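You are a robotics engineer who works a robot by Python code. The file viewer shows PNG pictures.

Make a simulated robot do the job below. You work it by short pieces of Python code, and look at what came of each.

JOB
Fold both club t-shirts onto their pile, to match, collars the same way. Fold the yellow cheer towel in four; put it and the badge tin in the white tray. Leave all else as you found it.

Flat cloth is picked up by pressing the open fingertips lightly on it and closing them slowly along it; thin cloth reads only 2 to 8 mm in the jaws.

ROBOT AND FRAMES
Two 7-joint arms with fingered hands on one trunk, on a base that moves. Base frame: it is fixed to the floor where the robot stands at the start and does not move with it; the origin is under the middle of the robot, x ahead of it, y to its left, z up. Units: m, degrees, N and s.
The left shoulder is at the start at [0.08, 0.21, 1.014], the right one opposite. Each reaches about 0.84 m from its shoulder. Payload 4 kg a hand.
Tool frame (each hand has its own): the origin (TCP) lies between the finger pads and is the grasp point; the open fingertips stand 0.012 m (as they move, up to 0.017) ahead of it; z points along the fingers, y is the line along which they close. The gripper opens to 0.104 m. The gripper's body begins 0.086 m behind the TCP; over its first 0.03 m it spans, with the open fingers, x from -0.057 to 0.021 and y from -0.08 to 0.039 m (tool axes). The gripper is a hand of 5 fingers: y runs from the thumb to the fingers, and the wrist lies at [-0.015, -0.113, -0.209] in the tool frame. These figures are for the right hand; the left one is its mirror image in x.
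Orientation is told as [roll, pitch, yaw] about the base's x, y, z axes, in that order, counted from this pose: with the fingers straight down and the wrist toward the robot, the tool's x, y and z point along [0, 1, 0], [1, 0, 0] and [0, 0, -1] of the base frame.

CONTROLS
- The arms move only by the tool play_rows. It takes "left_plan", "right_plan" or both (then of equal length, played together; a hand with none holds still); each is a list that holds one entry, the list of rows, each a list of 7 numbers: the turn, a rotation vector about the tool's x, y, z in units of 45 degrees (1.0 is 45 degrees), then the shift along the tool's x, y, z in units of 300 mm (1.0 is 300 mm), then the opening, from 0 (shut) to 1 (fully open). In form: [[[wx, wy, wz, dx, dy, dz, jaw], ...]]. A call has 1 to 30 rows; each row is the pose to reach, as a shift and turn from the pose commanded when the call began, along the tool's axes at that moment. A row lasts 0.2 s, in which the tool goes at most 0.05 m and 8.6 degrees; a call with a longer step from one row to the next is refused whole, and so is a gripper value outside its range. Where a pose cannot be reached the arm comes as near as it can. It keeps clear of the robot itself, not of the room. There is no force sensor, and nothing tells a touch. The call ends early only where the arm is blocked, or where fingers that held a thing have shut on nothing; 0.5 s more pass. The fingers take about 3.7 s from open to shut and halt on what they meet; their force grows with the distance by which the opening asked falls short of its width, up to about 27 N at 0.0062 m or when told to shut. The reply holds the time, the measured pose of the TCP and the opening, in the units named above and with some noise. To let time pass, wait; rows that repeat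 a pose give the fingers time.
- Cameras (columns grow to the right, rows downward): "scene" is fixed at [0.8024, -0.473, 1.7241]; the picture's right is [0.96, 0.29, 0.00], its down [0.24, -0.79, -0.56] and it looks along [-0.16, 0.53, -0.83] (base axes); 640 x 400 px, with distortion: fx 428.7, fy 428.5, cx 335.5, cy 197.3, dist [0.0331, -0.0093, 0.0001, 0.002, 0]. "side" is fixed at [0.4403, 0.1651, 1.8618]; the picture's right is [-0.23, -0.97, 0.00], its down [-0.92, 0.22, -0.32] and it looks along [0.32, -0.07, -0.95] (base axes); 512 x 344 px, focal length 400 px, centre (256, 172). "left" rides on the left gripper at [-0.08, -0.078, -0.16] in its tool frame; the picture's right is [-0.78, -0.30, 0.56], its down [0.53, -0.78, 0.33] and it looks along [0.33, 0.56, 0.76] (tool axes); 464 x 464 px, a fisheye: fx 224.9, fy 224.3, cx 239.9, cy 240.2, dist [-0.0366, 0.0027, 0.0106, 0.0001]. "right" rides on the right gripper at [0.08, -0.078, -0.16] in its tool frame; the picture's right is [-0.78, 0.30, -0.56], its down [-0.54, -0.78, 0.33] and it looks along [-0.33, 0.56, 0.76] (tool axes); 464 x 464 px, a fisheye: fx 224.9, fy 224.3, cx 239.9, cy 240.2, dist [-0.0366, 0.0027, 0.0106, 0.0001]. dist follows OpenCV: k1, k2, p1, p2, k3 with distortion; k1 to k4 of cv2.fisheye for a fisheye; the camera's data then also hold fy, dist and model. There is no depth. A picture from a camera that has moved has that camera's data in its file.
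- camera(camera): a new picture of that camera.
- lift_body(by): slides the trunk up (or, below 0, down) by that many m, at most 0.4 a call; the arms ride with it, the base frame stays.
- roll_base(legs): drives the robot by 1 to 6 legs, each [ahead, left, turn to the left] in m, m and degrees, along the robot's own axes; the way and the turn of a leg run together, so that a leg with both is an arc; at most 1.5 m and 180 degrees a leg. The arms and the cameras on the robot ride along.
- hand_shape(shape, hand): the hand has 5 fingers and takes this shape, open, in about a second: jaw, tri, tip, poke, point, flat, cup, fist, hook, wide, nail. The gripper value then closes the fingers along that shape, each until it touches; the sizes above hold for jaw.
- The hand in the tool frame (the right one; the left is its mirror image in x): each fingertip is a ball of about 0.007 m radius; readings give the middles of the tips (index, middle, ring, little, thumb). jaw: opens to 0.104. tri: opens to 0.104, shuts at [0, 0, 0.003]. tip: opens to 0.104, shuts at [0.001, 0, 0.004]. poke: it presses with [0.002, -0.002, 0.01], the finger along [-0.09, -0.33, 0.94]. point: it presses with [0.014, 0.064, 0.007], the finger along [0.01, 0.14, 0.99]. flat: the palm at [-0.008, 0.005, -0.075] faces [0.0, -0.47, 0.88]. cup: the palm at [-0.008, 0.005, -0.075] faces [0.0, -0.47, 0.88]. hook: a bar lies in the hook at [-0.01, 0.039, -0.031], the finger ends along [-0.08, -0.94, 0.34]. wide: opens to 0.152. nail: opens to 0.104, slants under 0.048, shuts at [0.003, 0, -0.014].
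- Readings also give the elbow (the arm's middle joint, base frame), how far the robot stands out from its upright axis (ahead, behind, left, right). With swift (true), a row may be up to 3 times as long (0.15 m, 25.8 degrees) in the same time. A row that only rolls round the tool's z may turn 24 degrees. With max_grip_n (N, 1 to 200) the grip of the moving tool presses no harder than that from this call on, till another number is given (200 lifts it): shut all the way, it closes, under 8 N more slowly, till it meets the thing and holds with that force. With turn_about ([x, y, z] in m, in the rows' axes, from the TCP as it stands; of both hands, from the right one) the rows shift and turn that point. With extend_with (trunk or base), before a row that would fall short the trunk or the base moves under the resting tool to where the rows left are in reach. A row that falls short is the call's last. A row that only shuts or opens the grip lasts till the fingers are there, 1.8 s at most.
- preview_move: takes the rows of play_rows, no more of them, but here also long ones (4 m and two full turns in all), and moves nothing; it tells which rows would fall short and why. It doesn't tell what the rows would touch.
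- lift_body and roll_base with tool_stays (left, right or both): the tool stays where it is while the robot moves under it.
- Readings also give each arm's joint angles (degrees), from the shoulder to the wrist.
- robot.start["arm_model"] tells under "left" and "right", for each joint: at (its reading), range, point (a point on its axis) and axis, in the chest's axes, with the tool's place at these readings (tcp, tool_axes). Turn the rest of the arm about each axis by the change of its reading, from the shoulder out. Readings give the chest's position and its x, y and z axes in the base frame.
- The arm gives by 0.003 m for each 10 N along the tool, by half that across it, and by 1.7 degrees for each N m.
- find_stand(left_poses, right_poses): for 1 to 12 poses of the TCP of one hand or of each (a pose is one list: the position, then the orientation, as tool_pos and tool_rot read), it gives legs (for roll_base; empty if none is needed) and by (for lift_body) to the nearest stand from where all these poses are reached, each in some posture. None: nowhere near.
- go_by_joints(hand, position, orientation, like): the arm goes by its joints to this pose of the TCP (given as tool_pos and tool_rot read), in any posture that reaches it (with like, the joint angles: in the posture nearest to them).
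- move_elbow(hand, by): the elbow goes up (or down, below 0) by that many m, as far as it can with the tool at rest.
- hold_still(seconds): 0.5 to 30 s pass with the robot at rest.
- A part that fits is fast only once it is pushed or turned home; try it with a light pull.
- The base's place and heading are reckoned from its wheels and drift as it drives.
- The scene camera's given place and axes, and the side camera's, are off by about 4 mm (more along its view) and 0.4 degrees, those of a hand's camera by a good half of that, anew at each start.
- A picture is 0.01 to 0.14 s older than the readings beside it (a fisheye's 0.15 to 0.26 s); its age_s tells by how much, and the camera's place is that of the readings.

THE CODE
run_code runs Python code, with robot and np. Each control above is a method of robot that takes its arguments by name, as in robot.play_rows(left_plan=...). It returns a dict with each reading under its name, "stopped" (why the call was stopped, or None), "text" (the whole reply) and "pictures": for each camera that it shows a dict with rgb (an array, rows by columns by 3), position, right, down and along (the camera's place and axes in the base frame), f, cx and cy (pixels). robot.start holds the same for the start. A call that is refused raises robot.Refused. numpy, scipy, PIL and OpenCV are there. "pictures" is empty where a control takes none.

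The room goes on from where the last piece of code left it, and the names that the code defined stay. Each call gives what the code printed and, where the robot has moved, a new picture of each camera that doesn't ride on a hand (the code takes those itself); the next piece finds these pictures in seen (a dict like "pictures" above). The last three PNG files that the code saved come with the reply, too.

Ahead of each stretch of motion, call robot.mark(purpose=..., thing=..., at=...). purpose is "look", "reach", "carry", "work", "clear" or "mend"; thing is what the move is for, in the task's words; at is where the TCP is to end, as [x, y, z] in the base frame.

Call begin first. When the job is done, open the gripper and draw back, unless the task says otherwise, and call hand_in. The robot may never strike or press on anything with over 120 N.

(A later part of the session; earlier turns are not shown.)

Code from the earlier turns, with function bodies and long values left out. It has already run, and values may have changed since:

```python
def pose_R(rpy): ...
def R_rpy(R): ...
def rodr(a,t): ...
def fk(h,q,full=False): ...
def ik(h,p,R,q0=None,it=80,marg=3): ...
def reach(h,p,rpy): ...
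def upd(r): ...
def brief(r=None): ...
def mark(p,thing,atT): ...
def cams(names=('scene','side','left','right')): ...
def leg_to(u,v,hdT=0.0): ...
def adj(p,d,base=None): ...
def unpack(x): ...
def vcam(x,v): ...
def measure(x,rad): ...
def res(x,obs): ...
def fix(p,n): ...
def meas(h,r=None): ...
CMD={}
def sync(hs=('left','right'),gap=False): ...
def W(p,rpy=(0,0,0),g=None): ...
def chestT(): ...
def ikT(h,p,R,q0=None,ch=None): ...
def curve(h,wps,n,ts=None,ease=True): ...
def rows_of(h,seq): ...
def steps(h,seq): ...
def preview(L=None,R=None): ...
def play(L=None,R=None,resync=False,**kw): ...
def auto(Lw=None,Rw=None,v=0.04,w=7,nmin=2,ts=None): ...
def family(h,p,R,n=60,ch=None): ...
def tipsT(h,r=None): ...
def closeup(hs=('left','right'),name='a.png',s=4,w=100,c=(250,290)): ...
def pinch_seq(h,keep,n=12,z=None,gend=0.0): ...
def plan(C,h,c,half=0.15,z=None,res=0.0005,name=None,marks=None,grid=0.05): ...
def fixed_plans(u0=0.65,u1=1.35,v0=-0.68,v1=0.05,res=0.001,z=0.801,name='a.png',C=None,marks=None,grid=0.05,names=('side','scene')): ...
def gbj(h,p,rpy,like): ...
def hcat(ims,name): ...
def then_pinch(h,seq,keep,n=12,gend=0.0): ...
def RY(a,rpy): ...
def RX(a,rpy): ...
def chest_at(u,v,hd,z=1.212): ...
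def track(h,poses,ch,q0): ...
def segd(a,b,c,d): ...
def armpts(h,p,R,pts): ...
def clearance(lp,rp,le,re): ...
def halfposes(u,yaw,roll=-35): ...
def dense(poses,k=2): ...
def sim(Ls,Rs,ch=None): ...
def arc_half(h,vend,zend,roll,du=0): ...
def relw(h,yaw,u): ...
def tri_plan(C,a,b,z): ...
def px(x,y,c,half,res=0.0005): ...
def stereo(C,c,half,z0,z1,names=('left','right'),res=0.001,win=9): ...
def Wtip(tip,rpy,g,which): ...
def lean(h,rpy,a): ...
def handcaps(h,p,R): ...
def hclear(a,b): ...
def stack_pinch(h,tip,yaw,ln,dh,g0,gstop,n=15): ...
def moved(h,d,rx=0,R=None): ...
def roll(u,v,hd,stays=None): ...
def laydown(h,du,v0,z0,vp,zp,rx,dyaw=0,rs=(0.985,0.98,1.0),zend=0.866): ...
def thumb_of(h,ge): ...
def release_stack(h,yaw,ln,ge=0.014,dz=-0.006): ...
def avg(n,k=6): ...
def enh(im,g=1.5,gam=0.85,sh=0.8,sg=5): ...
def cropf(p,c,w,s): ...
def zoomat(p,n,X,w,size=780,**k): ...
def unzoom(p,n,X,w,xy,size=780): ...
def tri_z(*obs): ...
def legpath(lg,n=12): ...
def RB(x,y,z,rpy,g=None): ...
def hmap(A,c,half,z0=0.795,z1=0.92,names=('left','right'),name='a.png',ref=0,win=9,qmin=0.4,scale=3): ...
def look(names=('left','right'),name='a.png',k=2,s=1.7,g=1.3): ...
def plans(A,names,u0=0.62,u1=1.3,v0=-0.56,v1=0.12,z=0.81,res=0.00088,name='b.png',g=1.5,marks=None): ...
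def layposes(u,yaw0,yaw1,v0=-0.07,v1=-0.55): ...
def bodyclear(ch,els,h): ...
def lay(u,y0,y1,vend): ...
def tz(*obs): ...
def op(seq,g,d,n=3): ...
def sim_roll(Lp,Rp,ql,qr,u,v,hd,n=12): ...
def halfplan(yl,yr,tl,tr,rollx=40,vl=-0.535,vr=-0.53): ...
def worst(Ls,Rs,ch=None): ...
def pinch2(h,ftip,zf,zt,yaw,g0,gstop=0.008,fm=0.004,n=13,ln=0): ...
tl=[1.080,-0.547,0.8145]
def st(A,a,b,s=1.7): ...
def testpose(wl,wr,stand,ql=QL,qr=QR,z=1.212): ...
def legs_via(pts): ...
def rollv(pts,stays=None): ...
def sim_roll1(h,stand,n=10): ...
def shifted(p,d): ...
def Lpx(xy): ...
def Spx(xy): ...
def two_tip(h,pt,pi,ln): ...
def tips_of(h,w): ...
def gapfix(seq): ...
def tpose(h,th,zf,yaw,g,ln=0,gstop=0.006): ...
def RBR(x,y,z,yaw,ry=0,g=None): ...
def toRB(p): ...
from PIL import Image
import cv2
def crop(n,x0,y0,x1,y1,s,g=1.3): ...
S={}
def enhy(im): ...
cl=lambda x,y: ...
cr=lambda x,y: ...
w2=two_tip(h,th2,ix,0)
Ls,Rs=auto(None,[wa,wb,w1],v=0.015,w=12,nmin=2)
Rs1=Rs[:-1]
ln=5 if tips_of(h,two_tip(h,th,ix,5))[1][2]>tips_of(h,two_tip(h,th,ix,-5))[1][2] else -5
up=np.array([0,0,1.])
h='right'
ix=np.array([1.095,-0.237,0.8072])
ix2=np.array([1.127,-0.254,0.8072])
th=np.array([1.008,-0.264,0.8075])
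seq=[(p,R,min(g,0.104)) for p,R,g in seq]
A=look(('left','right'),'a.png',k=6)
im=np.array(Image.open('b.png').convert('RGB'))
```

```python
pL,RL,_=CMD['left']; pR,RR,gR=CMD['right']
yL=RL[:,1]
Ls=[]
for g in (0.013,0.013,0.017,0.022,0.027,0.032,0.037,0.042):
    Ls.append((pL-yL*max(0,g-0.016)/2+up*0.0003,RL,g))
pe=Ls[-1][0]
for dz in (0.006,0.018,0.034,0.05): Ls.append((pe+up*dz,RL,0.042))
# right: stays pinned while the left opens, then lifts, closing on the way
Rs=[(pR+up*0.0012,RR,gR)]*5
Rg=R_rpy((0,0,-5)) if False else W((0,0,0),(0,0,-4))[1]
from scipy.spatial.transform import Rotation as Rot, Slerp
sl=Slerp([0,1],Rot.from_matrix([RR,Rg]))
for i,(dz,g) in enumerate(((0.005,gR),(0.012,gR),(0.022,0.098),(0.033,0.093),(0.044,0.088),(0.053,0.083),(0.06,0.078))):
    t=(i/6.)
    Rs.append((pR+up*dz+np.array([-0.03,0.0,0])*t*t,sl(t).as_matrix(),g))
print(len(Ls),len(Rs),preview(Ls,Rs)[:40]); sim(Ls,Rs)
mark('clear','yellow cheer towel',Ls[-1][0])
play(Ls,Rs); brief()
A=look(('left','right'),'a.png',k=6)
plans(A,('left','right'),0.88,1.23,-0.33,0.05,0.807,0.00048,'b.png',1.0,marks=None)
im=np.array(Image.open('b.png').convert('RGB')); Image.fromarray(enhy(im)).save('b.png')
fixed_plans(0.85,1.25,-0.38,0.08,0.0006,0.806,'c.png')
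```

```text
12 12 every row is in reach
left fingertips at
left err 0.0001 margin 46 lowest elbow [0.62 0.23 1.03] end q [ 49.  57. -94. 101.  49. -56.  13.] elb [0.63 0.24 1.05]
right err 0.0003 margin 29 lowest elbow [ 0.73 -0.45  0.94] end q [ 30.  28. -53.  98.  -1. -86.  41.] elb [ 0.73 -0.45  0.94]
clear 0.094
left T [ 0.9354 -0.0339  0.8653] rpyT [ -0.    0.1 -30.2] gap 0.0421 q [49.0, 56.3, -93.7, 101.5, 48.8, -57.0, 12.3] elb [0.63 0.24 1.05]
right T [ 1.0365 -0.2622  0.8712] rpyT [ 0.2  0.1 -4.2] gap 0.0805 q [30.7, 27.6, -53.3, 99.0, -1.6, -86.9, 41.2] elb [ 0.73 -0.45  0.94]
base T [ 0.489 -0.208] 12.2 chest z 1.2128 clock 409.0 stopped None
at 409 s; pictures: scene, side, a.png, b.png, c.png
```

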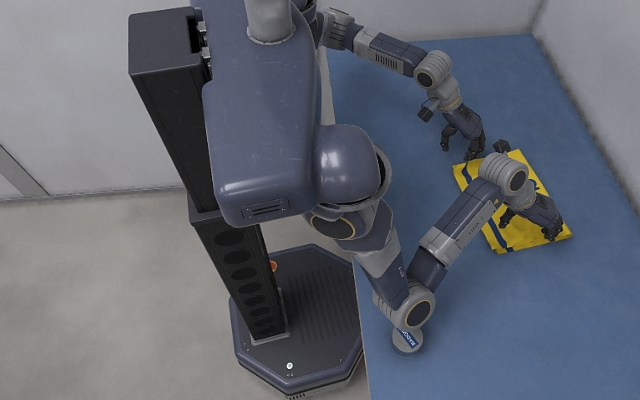

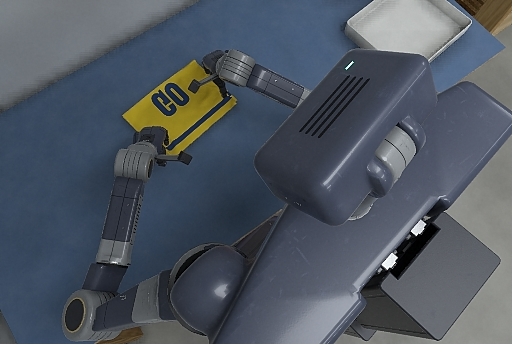

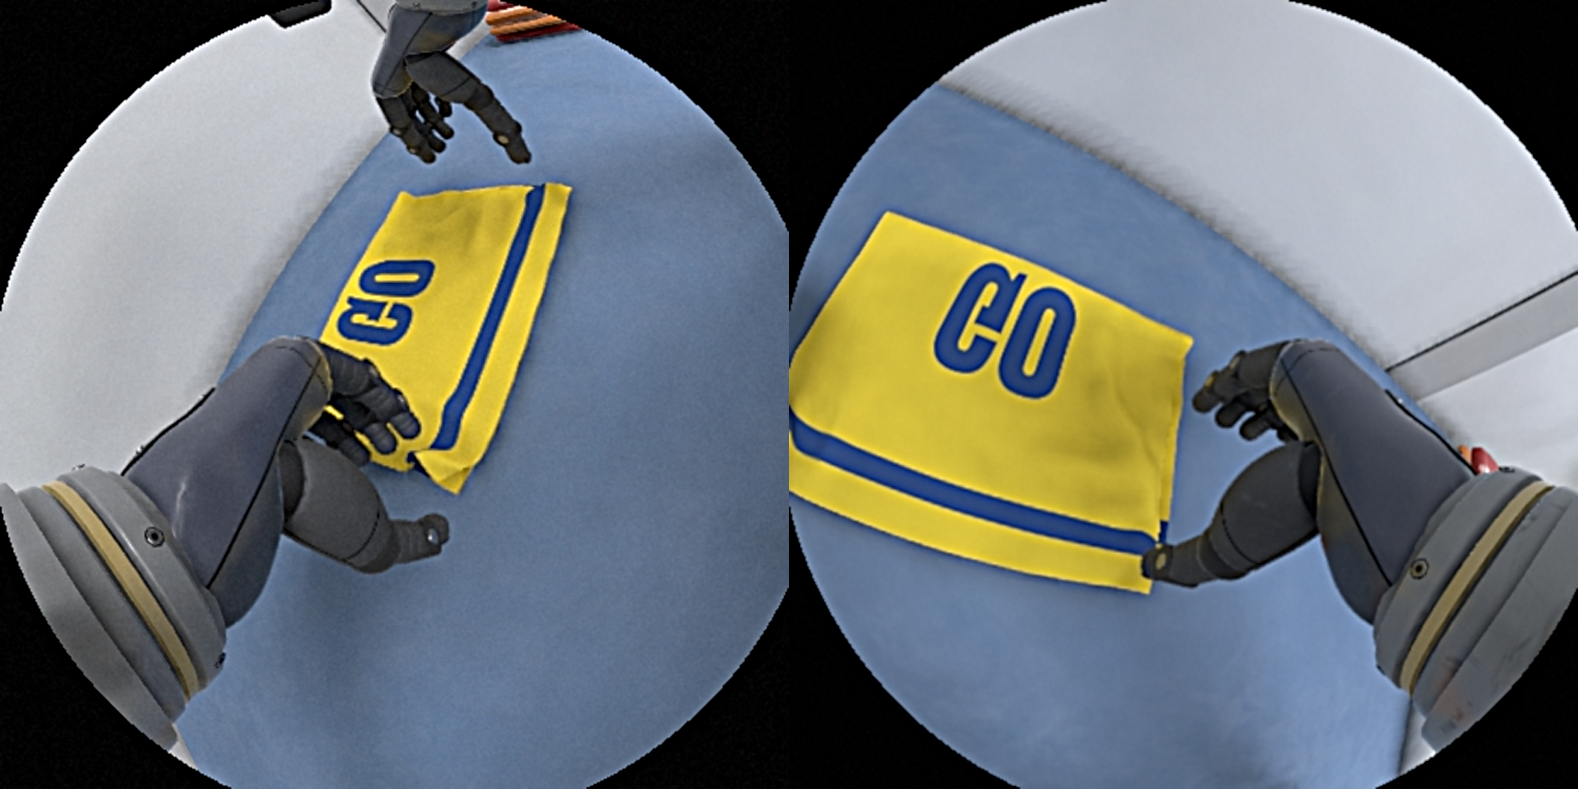

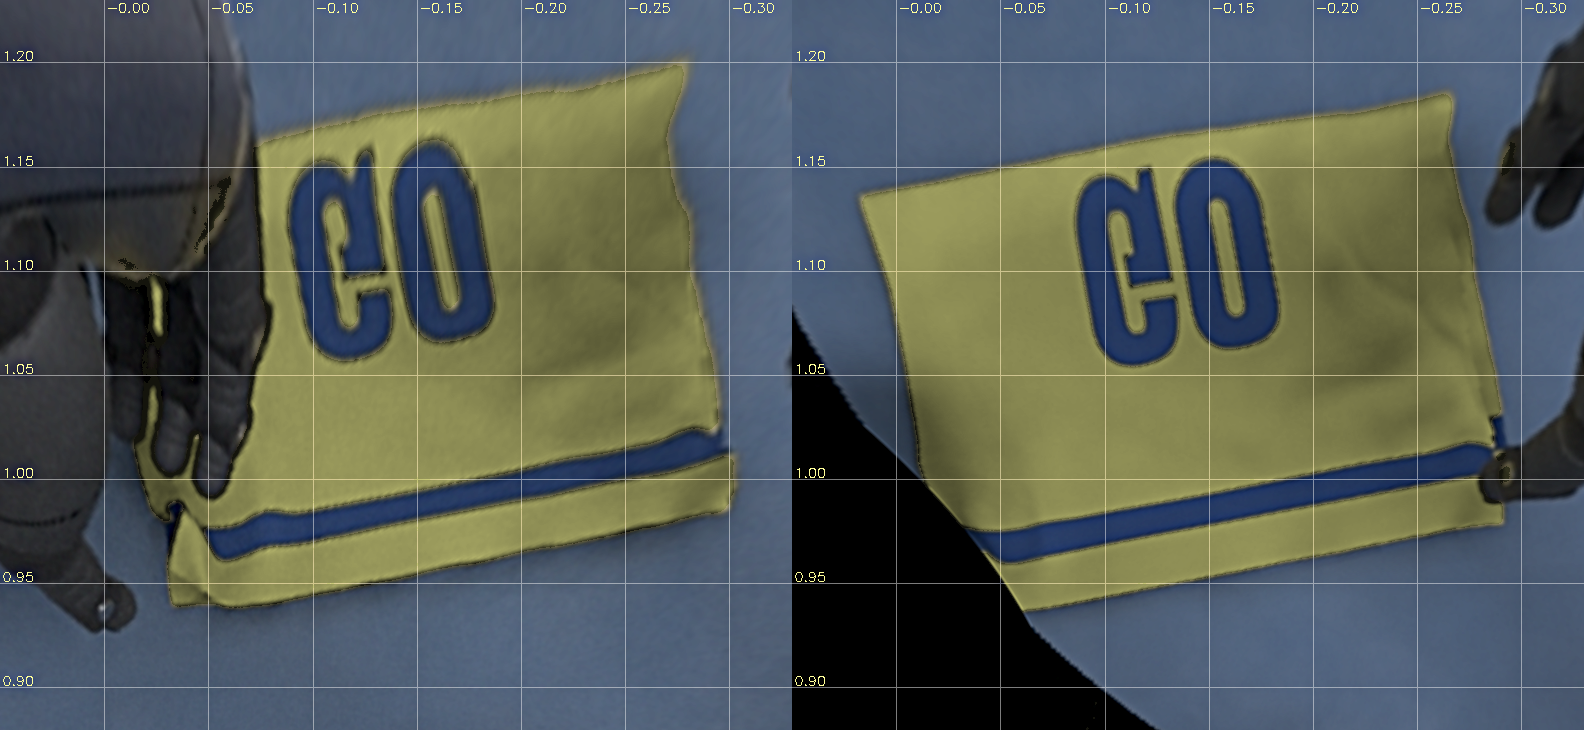

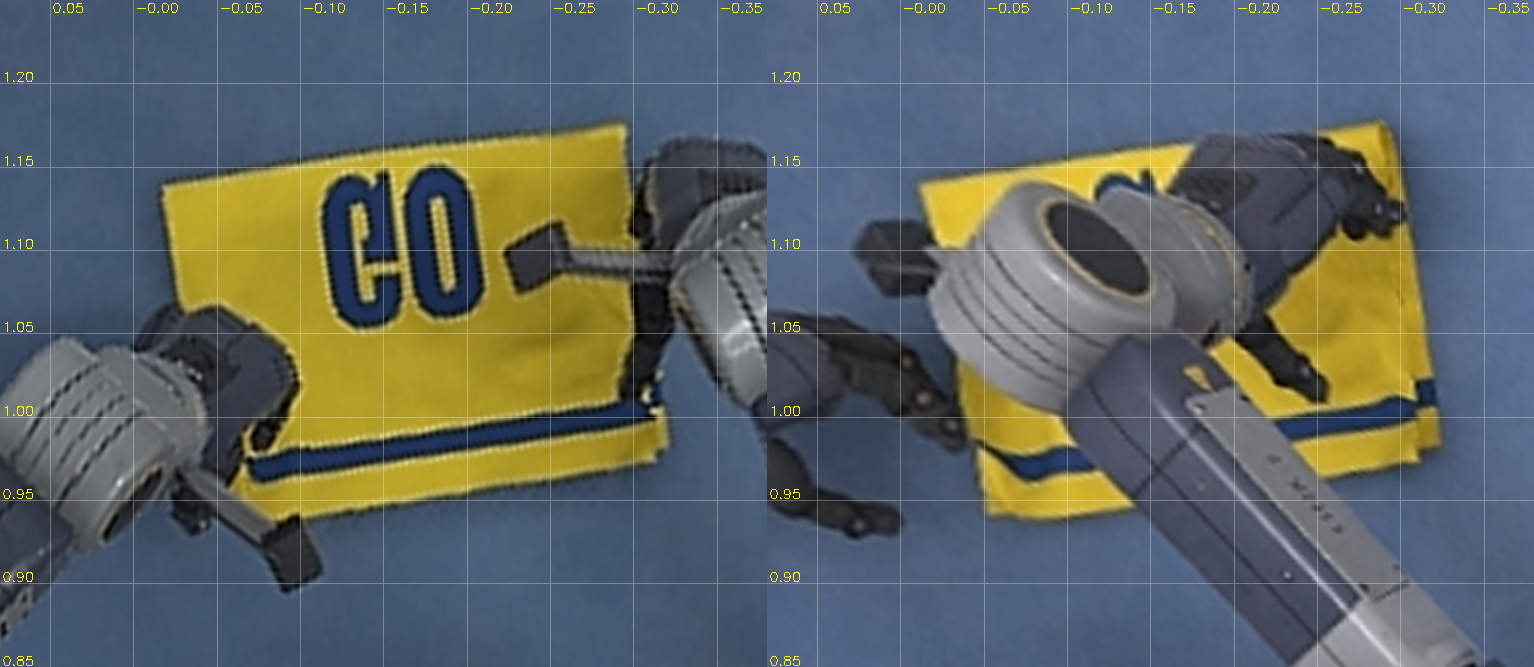

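```python
Image.fromarray(crop('left',200,220,310,320,9)).save('a.png')
p=avg('scene',12); c=cv2.resize(p['rgb'][140:200,430:500].astype(np.uint8),None,fx=14,fy=14,interpolation=cv2.INTER_CUBIC)
Image.fromarray(np.clip(c*1.3,0,255).astype(np.uint8)).save('b.png')
```

```text
at 409 s; pictures: a.png, b.png
```

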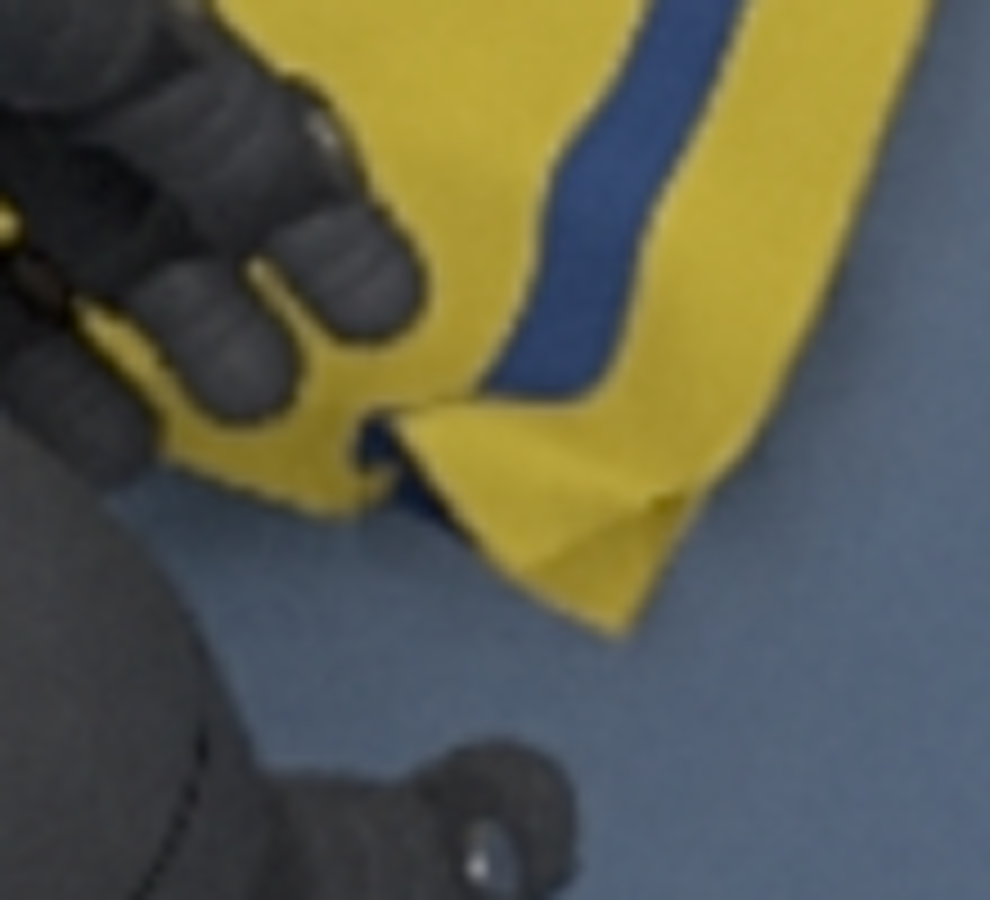

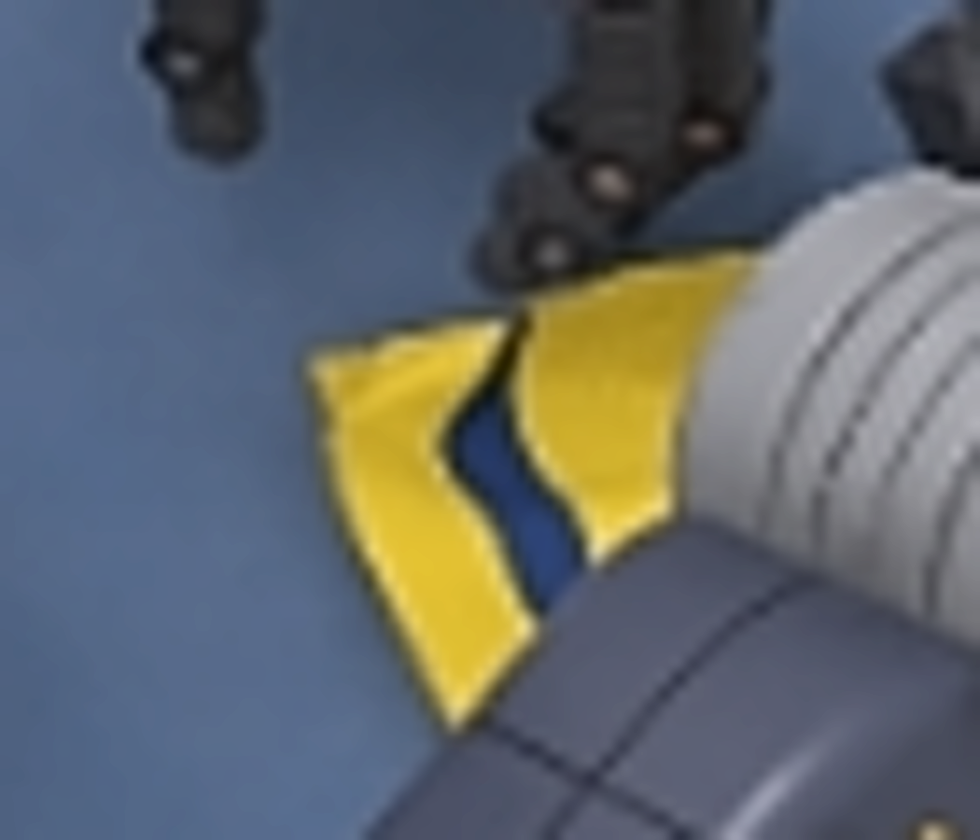

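```python
import dis
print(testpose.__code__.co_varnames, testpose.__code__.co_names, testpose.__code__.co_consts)
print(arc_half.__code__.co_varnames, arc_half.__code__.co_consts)
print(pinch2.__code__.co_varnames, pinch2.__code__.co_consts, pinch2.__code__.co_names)
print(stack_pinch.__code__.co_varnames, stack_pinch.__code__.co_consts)
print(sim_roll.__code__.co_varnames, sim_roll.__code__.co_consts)
ax=np.radians(8.0); eu=np.array([np.cos(ax),np.sin(ax),0]); ev=np.array([-np.sin(ax),np.cos(ax),0])
for stand in ((0.58,-0.16,-30),(0.60,-0.08,-36),(0.60,0.0,-42)):
  for yl,yr in ((-86,-32),(-95,-50),(-100,-60)):
    print(stand,yl,yr)
    print('  pick',testpose(W((1.112,-0.02,0.812),(0,0,yl),0.0),W((0.965,-0.052,0.812),(0,0,yr),0.0),stand))
    print('  end ',testpose(W((1.148,-0.255,0.825),(0,0,yl),0.0),W((1.0,-0.275,0.825),(0,0,yr),0.0),stand))
```

```text
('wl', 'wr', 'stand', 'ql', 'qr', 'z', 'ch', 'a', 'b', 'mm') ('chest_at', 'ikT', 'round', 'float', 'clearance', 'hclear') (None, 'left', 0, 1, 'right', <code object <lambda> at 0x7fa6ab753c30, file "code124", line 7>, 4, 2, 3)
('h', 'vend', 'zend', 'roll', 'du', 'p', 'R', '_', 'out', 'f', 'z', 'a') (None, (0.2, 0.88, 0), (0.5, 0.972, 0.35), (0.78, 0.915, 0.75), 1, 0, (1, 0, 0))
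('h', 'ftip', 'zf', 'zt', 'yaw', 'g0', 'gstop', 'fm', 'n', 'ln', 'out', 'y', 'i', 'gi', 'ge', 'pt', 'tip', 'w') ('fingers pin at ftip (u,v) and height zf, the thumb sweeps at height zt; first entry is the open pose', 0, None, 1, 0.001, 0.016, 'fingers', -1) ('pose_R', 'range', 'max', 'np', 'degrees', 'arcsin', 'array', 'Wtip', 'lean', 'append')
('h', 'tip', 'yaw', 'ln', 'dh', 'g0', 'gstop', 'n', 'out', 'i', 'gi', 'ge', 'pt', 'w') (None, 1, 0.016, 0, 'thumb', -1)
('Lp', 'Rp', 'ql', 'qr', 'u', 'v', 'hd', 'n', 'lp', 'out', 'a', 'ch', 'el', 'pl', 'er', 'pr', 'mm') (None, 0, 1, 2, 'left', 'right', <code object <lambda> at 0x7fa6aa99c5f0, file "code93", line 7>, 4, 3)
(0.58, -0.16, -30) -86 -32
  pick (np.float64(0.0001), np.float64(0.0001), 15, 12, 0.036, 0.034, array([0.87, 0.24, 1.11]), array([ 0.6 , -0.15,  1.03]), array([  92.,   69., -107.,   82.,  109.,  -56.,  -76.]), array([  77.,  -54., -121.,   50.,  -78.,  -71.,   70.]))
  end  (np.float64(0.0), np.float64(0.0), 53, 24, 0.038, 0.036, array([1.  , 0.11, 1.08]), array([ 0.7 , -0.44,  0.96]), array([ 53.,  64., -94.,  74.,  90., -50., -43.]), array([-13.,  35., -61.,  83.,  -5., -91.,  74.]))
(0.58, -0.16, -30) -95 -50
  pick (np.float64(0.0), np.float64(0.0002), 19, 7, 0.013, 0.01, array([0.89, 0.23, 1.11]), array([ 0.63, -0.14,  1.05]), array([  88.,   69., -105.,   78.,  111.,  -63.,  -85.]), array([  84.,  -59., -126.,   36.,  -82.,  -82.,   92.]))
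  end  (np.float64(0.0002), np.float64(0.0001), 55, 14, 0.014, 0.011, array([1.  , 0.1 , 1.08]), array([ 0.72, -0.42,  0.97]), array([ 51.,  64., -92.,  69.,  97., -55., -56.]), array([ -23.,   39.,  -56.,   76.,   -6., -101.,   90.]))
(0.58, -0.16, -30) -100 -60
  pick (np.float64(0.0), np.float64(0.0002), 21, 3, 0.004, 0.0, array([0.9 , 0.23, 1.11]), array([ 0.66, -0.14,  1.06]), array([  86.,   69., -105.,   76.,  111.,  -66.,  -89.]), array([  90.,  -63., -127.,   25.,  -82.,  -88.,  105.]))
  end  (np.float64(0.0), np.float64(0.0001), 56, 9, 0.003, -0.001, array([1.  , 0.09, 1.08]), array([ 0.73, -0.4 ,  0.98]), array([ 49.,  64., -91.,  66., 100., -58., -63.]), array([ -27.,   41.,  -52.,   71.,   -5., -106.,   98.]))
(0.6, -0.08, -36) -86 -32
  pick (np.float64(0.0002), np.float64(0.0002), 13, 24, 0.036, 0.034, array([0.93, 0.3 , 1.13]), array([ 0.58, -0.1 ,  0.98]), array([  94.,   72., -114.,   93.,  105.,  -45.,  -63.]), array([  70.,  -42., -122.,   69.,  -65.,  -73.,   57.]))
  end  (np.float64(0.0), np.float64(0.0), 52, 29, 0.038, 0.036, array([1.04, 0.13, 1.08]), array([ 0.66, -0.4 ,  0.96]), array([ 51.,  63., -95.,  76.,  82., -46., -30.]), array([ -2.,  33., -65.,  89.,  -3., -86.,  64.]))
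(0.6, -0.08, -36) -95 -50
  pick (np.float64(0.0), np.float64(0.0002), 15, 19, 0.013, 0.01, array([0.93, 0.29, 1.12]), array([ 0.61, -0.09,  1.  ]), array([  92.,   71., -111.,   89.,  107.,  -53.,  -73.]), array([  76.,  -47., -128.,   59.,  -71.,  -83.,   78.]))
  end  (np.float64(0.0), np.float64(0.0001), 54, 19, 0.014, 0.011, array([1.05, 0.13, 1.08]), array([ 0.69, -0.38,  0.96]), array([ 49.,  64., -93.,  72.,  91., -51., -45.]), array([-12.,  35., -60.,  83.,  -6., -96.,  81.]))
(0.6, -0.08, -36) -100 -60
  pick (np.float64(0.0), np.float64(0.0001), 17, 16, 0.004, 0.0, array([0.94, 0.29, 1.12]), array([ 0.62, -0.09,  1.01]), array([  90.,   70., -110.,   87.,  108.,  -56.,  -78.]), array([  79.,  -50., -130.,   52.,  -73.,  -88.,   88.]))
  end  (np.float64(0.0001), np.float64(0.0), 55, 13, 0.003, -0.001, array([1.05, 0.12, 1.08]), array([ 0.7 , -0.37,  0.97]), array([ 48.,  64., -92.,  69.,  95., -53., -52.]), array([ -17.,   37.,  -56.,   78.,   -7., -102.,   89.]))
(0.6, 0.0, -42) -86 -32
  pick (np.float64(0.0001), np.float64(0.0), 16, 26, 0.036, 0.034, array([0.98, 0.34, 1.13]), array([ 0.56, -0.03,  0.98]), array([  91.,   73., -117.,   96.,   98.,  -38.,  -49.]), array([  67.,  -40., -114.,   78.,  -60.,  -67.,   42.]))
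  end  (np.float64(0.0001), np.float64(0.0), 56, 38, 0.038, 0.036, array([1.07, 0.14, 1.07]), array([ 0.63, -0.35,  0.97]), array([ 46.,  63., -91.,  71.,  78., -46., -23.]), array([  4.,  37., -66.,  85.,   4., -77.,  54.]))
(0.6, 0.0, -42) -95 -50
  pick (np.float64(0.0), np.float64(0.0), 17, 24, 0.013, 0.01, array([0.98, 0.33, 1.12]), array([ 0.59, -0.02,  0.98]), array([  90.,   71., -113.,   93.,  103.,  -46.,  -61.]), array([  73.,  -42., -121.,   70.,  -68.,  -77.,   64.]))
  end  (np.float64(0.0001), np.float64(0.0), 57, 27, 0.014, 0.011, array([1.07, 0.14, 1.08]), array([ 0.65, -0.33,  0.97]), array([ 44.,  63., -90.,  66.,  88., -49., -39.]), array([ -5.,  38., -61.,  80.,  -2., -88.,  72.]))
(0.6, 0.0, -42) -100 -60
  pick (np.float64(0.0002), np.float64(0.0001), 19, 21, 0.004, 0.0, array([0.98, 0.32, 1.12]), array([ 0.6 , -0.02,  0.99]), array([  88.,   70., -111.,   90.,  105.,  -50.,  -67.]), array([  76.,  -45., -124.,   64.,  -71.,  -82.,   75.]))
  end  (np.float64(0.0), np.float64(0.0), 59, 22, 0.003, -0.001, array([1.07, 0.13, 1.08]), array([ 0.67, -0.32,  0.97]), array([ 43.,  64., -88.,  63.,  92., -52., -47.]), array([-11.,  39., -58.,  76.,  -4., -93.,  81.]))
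at 409 s; pictures: none, as the robot has not moved
```

```python
for d in (0.12,0.135,0.15):
    print('d',d,' rows: left yaw; cols: right yaw -10,-20,-30,-40,-50,-60')
    for yl in (-60,-72,-85,-100,-115,-130):
        print(yl,[round(float(hclear(W((d,0,0.81),(0,0,yl),0.0),W((0,0,0.81),(0,0,yr),0.0))),3) for yr in (-10,-20,-30,-40,-50,-60)])
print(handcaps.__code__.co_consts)
p=avg('side',10); c=cv2.resize(p['rgb'][0:75,335:485].astype(np.uint8),None,fx=9,fy=9,interpolation=cv2.INTER_CUBIC)
Image.fromarray(c).save('a.png')
```

```text
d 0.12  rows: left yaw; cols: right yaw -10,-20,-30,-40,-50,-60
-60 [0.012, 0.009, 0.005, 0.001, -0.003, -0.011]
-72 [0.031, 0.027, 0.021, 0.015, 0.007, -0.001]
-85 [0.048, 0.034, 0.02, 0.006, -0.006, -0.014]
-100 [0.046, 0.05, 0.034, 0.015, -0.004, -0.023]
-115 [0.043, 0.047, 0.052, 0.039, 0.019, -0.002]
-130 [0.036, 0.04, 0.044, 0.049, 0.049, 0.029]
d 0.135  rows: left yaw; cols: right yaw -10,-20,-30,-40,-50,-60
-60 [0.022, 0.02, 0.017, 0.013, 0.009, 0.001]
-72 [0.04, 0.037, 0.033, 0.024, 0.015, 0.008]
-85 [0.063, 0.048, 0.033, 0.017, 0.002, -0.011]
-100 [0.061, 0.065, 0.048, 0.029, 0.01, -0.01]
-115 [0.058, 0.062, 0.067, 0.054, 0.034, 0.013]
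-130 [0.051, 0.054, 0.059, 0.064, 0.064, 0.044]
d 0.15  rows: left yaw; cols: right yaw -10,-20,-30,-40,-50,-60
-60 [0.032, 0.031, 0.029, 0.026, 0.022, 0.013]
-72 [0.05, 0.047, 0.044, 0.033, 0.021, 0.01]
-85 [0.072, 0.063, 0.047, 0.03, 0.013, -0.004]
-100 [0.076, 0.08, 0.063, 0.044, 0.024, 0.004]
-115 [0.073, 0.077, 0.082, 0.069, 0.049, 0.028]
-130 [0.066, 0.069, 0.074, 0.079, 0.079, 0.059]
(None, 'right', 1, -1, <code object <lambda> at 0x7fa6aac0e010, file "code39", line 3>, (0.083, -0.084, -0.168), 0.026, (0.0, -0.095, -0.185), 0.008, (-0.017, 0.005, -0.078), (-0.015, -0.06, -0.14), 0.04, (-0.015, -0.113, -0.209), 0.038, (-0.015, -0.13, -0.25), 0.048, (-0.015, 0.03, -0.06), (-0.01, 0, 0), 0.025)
at 409 s; pictures: a.png
```

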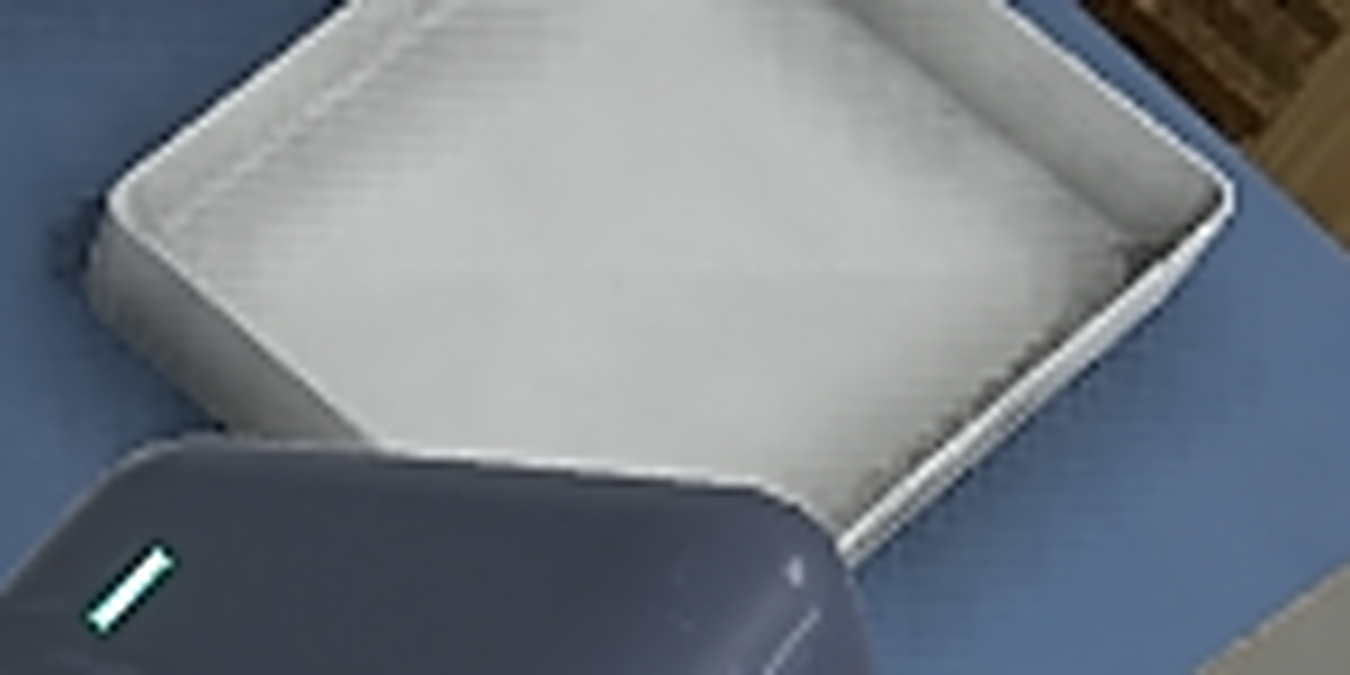

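```python
stand=(0.595,-0.10,-34)
r=S['r']
print([k for k in r.keys() if 'joint' in k])
ql=r['left_joints'] if 'left_joints' in r else None; qr=r['right_joints'] if 'right_joints' in r else None
print(leg_to(*stand)); 
lp=legpath(leg_to(*stand)); print(np.round(lp,3))
for o in sim_roll(CMD['left'],CMD['right'],ql,qr,*stand) or []: print(o)
```

```text
['left_joint angles', 'right_joint angles', "left joints allow a turn about the tool's z of", "right joints allow a turn about the tool's z of"]
[0.0861598328992043, 0.12937747023044321, -46.150000000000006]
[[  0.49   -0.2     8.      0.439]
 [  0.5    -0.18    4.      0.438]
 [  0.51   -0.17    1.      0.438]
 [  0.51   -0.16   -3.      0.45 ]
 [  0.52   -0.15   -7.      0.465]
 [  0.53   -0.14  -11.      0.481]
 [  0.54   -0.13  -15.      0.498]
 [  0.55   -0.13  -19.      0.516]
 [  0.56   -0.12  -22.      0.534]
 [  0.57   -0.11  -26.      0.553]
 [  0.58   -0.11  -30.      0.573]
 [  0.6    -0.1   -34.      0.593]]
[(np.float64(8.0), np.float64(0.0), np.float64(0.0), 42, 30, np.float64(0.111)), (np.float64(4.0), np.float64(0.0), np.float64(0.0), 37, 30, np.float64(0.111)), (np.float64(1.0), np.float64(0.0), np.float64(0.0), 33, 31, np.float64(0.111)), (np.float64(-3.0), np.float64(0.0), np.float64(0.0), 30, 32, np.float64(0.111)), (np.float64(-7.0), np.float64(0.0), np.float64(0.0), 26, 33, np.float64(0.111)), (np.float64(-11.0), np.float64(0.0001), np.float64(0.0), 20, 34, np.float64(0.111)), (np.float64(-15.0), np.float64(0.0001), np.float64(0.0), 12, 35, np.float64(0.111)), (np.float64(-19.0), np.float64(0.0002), np.float64(0.0), 3, 35, np.float64(0.111)), (np.float64(-22.0), np.float64(0.0002), np.float64(0.0003), 3, 36, np.float64(0.111)), (np.float64(-26.0), np.float64(0.0002), np.float64(0.0), 3, 37, np.float64(0.111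)), (np.float64(-30.0), np.float64(0.0052), np.float64(0.0), 3, 37, np.float64(0.111)), (np.float64(-34.0), np.float64(0.0258), np.float64(0.0), 3, 38, np.float64(0.109))]
[ 104.           78.0614216  -144.          143.60860138    3.13417692
  -57.96696635   73.00926943]
[ -0.72626217  39.43993421 -60.84077438  89.2992438   13.89352073
 -77.3356036   36.08456427]
[0.87548465 0.31469667 1.16497262]
[ 0.69380002 -0.43190258  0.97508915]
at 409 s; pictures: none, as the robot has not moved
```

```python
wl=W((1.10,-0.005,0.875),(0,0,-62),0.042); wr=W((0.975,-0.14,0.875),(0,0,-14),0.046)
Ls,Rs=auto([wl],[wr],v=0.03,w=7)
print(len(Ls),preview(Ls,Rs)[:30]); sim(Ls,Rs); print(np.round(worst(Ls,Rs),3))
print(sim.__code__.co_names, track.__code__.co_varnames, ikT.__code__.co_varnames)
```

```text
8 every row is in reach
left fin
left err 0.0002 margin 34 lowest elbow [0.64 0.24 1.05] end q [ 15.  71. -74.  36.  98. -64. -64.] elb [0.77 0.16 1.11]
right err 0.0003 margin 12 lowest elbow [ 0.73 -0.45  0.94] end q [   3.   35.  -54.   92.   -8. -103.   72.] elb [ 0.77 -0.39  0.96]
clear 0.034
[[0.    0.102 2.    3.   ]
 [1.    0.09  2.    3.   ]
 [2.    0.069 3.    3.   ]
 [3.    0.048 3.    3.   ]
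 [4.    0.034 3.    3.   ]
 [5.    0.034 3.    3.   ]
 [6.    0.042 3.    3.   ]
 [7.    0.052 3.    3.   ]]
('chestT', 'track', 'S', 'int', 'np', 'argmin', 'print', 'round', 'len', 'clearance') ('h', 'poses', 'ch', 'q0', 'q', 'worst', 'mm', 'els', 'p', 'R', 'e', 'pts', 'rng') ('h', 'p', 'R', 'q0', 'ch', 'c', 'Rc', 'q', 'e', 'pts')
at 409 s; pictures: scene, side
```

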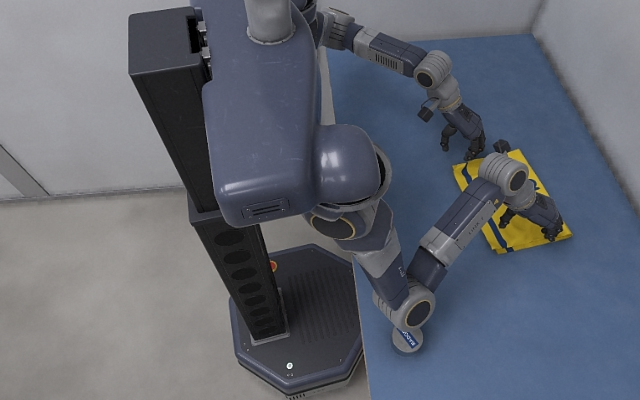

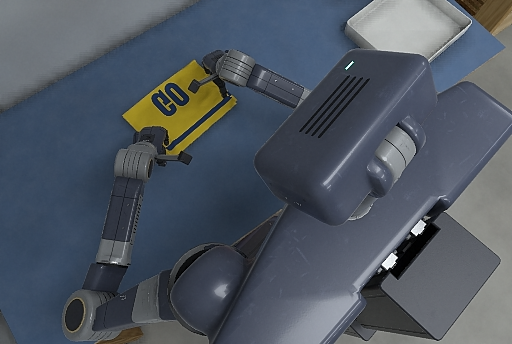

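```python
wl=W((1.10,-0.005,0.865),(0,0,-66),0.042); wr=W((0.975,-0.13,0.86),(0,0,-12),0.046)
Ls,Rs=auto([wl],[wr],v=0.03,w=7)
print(len(Ls),preview(Ls,Rs)[:30]); sim(Ls,Rs)
ch=chestT()
tl=track('left',Ls,ch,np.array(r['left_joint angles'])); tr=track('right',Rs,ch,np.array(r['right_joint angles']))
print([type(x) for x in tl], tl[0])
```

```text
8 every row is in reach
left fin
left err 0.0003 margin 29 lowest elbow [0.64 0.24 1.05] end q [ 12.  71. -73.  31. 101. -66. -71.] elb [0.77 0.15 1.11]
right err 0.0003 margin 16 lowest elbow [ 0.73 -0.45  0.94] end q [  2.  34. -54.  90.  -8. -99.  72.] elb [ 0.77 -0.38  0.96]
clear 0.034
Traceback (most recent call last):
  File "code191", line 5, in <module>
    tl=track('left',Ls,ch,np.array(r['left_joint angles'])); tr=track('right',Rs,ch,np.array(r['right_joint angles']))
  File "code29", line 6, in track
    for p,R in poses:
        ^^^
ValueError: too many values to unpack (expected 2)
at 409 s; pictures: scene, side
```

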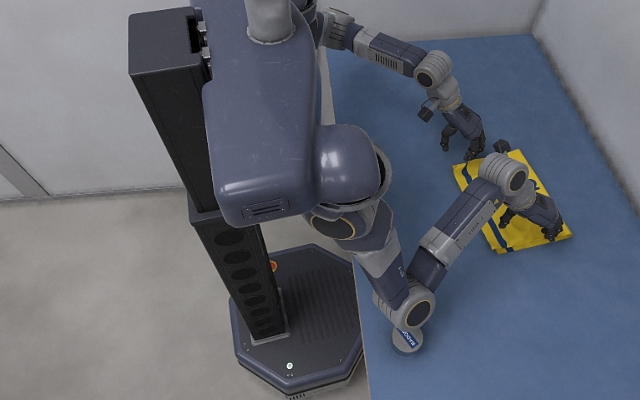

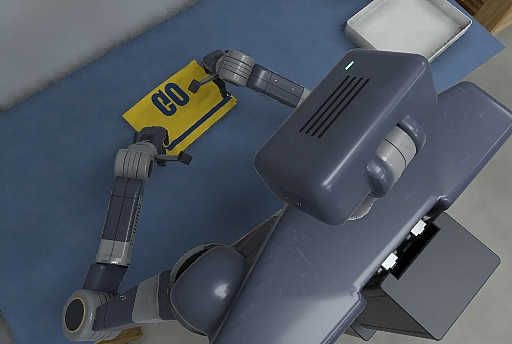

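```python
o=sim_roll(wl,wr,np.array([12,71,-73,31,101,-66,-71.]),np.array([2,34,-54,90,-8,-99,72.]),*stand)
for x in o[0]: print([round(float(y),4) for y in x])
print(o[1].round(),o[2].round(),o[3].round(2),o[4].round(2))
print(testpose(W((1.112,-0.02,0.812),(0,0,-92),0.0),W((0.965,-0.052,0.812),(0,0,-42),0.0),stand,list(o[1]),list(o[2])))
print(testpose(W((1.148,-0.255,0.825),(0,0,-92),0.0),W((1.0,-0.275,0.825),(0,0,-42),0.0),stand,list(o[1]),list(o[2])))
print(testpose(W((1.15,-0.24,0.815),(0,0,-108),0.0),W((1.015,-0.26,0.815),(0,0,-45),0.0),stand,list(o[1]),list(o[2])))
```

```text
[8.0, 0.0001, 0.0, 37.0, 17.0, 0.056]
[4.0, 0.0001, 0.0, 49.0, 17.0, 0.056]
[1.0, 0.0, 0.0, 53.0, 18.0, 0.056]
[-3.0, 0.0, 0.0, 54.0, 19.0, 0.056]
[-7.0, 0.0, 0.0, 54.0, 20.0, 0.056]
[-11.0, 0.0, 0.0, 48.0, 21.0, 0.056]
[-15.0, 0.0, 0.0, 40.0, 21.0, 0.056]
[-19.0, 0.0001, 0.0, 31.0, 22.0, 0.056]
[-22.0, 0.0, 0.0002, 25.0, 22.0, 0.056]
[-26.0, 0.0, 0.0, 17.0, 23.0, 0.056]
[-30.0, 0.0001, 0.0, 7.0, 24.0, 0.056]
[-34.0, 0.0003, 0.0, 3.0, 24.0, 0.056]
[ 104.   78. -112.  107.   92.  -41.  -35.] [-23.  38. -64.  91.   1. -91.  65.] [0.87 0.31 1.15] [ 0.72 -0.37  0.97]
(np.float64(0.0), np.float64(0.0001), 15, 15, 0.024, 0.022, array([0.91, 0.28, 1.11]), array([ 0.75, -0.26,  1.  ]), array([  92.,   69., -109.,   88.,  106.,  -54.,  -73.]), array([ -54.,   46.,  -52.,   60.,   -1., -100.,  101.]))
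(np.float64(0.0002), np.float64(0.0), 48, 22, 0.026, 0.024, array([1.04, 0.12, 1.1 ]), array([ 0.68, -0.4 ,  0.96]), array([ 49.,  68., -99.,  73.,  97., -45., -43.]), array([-10.,  34., -60.,  85.,  -7., -93.,  75.]))
(np.float64(0.0003), np.float64(0.0), 51, 22, 0.032, 0.031, array([1.05, 0.11, 1.1 ]), array([ 0.7 , -0.38,  0.96]), array([ 47.,  67., -96.,  64., 107., -56., -69.]), array([-17.,  36., -57.,  78.,  -6., -93.,  80.]))
at 409 s; pictures: none, as the robot has not moved
```

```python
wl=W((1.105,-0.01,0.865),(0,0,-68),0.042); wr=W((0.975,-0.13,0.86),(0,0,-12),0.046)
for stand in ((0.575,-0.07,-33),(0.56,-0.05,-33),(0.57,-0.02,-36),(0.55,-0.08,-28),(0.585,-0.04,-34)):
    o=sim_roll(wl,wr,np.array([12,71,-73,31,101,-66,-71.]),np.array([2,34,-54,90,-8,-99,72.]),*stand)
    print(stand,'roll margins',min(x[3] for x in o[0]),min(x[4] for x in o[0]),'err',max(max(x[1],x[2]) for x in o[0]), 'elb',o[3].round(2))
    for a,b in ((W((1.112,-0.02,0.812),(0,0,-92),0.0),W((0.965,-0.052,0.812),(0,0,-42),0.0)),(W((1.148,-0.255,0.825),(0,0,-92),0.0),W((1.0,-0.275,0.825),(0,0,-42),0.0)),(W((1.15,-0.24,0.815),(0,0,-108),0.0),W((1.015,-0.26,0.815),(0,0,-45),0.0))):
        t=testpose(a,b,stand,list(o[1]),list(o[2])); print('   ',t[:6],t[6],t[7],t[8][3])
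```

```text
(0.575, -0.07, -33) roll margins 10 17 err 0.0002 elb [0.85 0.3  1.05]
    (np.float64(0.0), np.float64(0.0001), 21, 16, 0.024, 0.022) [0.89 0.28 1.05] [ 0.73 -0.25  0.99] 84.0
    (np.float64(0.0003), np.float64(0.0), 60, 25, 0.026, 0.024) [1.01 0.11 1.06] [ 0.67 -0.38  0.96] 63.0
    (np.float64(0.0), np.float64(0.0), 50, 25, 0.032, 0.031) [1.02 0.1  1.06] [ 0.69 -0.36  0.97] 52.0
(0.56, -0.05, -33) roll margins 16 17 err 0.0003 elb [0.86 0.31 1.06]
    (np.float64(0.0), np.float64(0.0001), 27, 18, 0.024, 0.022) [0.9  0.28 1.05] [ 0.72 -0.24  0.99] 80.0
    (np.float64(0.0), np.float64(0.0), 53, 28, 0.026, 0.024) [1.   0.11 1.07] [ 0.66 -0.36  0.96] 55.0
    (np.float64(0.0001), np.float64(0.0), 42, 28, 0.032, 0.031) [1.01 0.09 1.07] [ 0.67 -0.35  0.97] 44.0
(0.57, -0.02, -36) roll margins 14 17 err 0.0003 elb [0.88 0.33 1.06]
    (np.float64(0.0), np.float64(0.0001), 24, 18, 0.024, 0.022) [0.92 0.3  1.05] [ 0.71 -0.24  0.98] 84.0
    (np.float64(0.0), np.float64(0.0), 55, 30, 0.026, 0.024) [1.02 0.12 1.07] [ 0.64 -0.34  0.96] 57.0
    (np.float64(0.0001), np.float64(0.0), 44, 30, 0.032, 0.031) [1.03 0.1  1.07] [ 0.66 -0.33  0.97] 46.0
(0.55, -0.08, -28) roll margins 23 17 err 0.0003 elb [0.85 0.3  1.06]
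    (np.float64(0.0), np.float64(0.0001), 34, 17, 0.024, 0.022) [0.89 0.26 1.05] [ 0.73 -0.25  1.  ] 75.0
    (np.float64(0.0003), np.float64(0.0), 49, 25, 0.026, 0.024) [0.98 0.09 1.07] [ 0.67 -0.38  0.96] 51.0
    (np.float64(0.0001), np.float64(0.0), 36, 25, 0.032, 0.031) [0.99 0.07 1.08] [ 0.69 -0.37  0.97] 38.0
(0.585, -0.04, -34) roll margins 11 17 err 0.0003 elb [0.88 0.33 1.05]
    (np.float64(0.0), np.float64(0.0001), 22, 15, 0.024, 0.022) [0.92 0.3  1.05] [ 0.72 -0.25  0.98] 87.0
    (np.float64(0.0), np.float64(0.0), 60, 27, 0.026, 0.024) [1.03 0.12 1.06] [ 0.65 -0.36  0.95] 62.0
    (np.float64(0.0001), np.float64(0.0), 50, 27, 0.032, 0.031) [1.03 0.11 1.07] [ 0.67 -0.35  0.96] 52.0
at 409 s; pictures: none, as the robot has not moved
```

```python
stand=(0.565,-0.05,-33)
wl=W((1.105,-0.01,0.865),(0,0,-68),0.042); wr=W((0.975,-0.13,0.86),(0,0,-12),0.046)
Ls,Rs=auto([wl],[wr],v=0.03,w=7)
print(len(Ls),preview(Ls,Rs)[:30]); sim(Ls,Rs)
print(np.round(legpath(leg_to(*stand)),3)[[3,7,11]])
mark('reach','yellow cheer towel',(1.112,-0.02,0.812))
play(Ls,Rs); brief()
roll(*stand,stays='both'); brief()
A=look(('left','right'),'a.png',k=6)
plans(A,('left','right'),0.88,1.23,-0.33,0.05,0.805,0.00048,'b.png',1.2,marks=None)
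fixed_plans(0.85,1.25,-0.38,0.08,0.0006,0.806,'c.png')
```

```text
8 every row is in reach
left fin
left err 0.0002 margin 24 lowest elbow [0.64 0.24 1.05] end q [  9.  72. -72.  26. 102. -68. -75.] elb [0.78 0.14 1.11]
right err 0.0003 margin 16 lowest elbow [ 0.73 -0.45  0.94] end q [  2.  34. -54.  90.  -8. -99.  72.] elb [ 0.77 -0.38  0.96]
clear 0.034
[[  0.5    -0.15   -3.      0.435]
 [  0.53   -0.1   -18.      0.49 ]
 [  0.57   -0.05  -33.      0.561]]
left T [ 1.105  -0.0104  0.8653] rpyT [ -0.3  -0.1 -68.2] gap 0.0421 q [9.9, 71.3, -70.0, 26.9, 100.0, -68.5, -74.2] elb [0.78 0.14 1.11]
right T [ 0.9743 -0.1302  0.86  ] rpyT [  0.   -0.1 -12.2] gap 0.0456 q [2.2, 33.9, -54.9, 90.1, -8.6, -100.0, 72.2] elb [ 0.77 -0.39  0.96]
base T [ 0.489 -0.208] 12.2 chest z 1.2125 clock 411.1 stopped None
left T [ 1.1078 -0.0344  0.8652] rpyT [ -0.2  -0.2 -69.9] gap 0.0421 q [92.4, 57.5, -93.6, 99.9, 76.2, -59.6, -31.9] elb [0.87 0.29 1.05]
right T [ 0.9745 -0.1501  0.8605] rpyT [ -0.2   0.  -14. ] gap 0.0459 q [-15.3, 38.0, -61.8, 89.3, 2.4, -87.0, 57.4] elb [ 0.67 -0.35  0.97]
base T [ 0.568 -0.056] -34.8 chest z 1.2123 clock 418.3 stopped None
at 418 s; pictures: scene, side, a.png, b.png, c.png
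```

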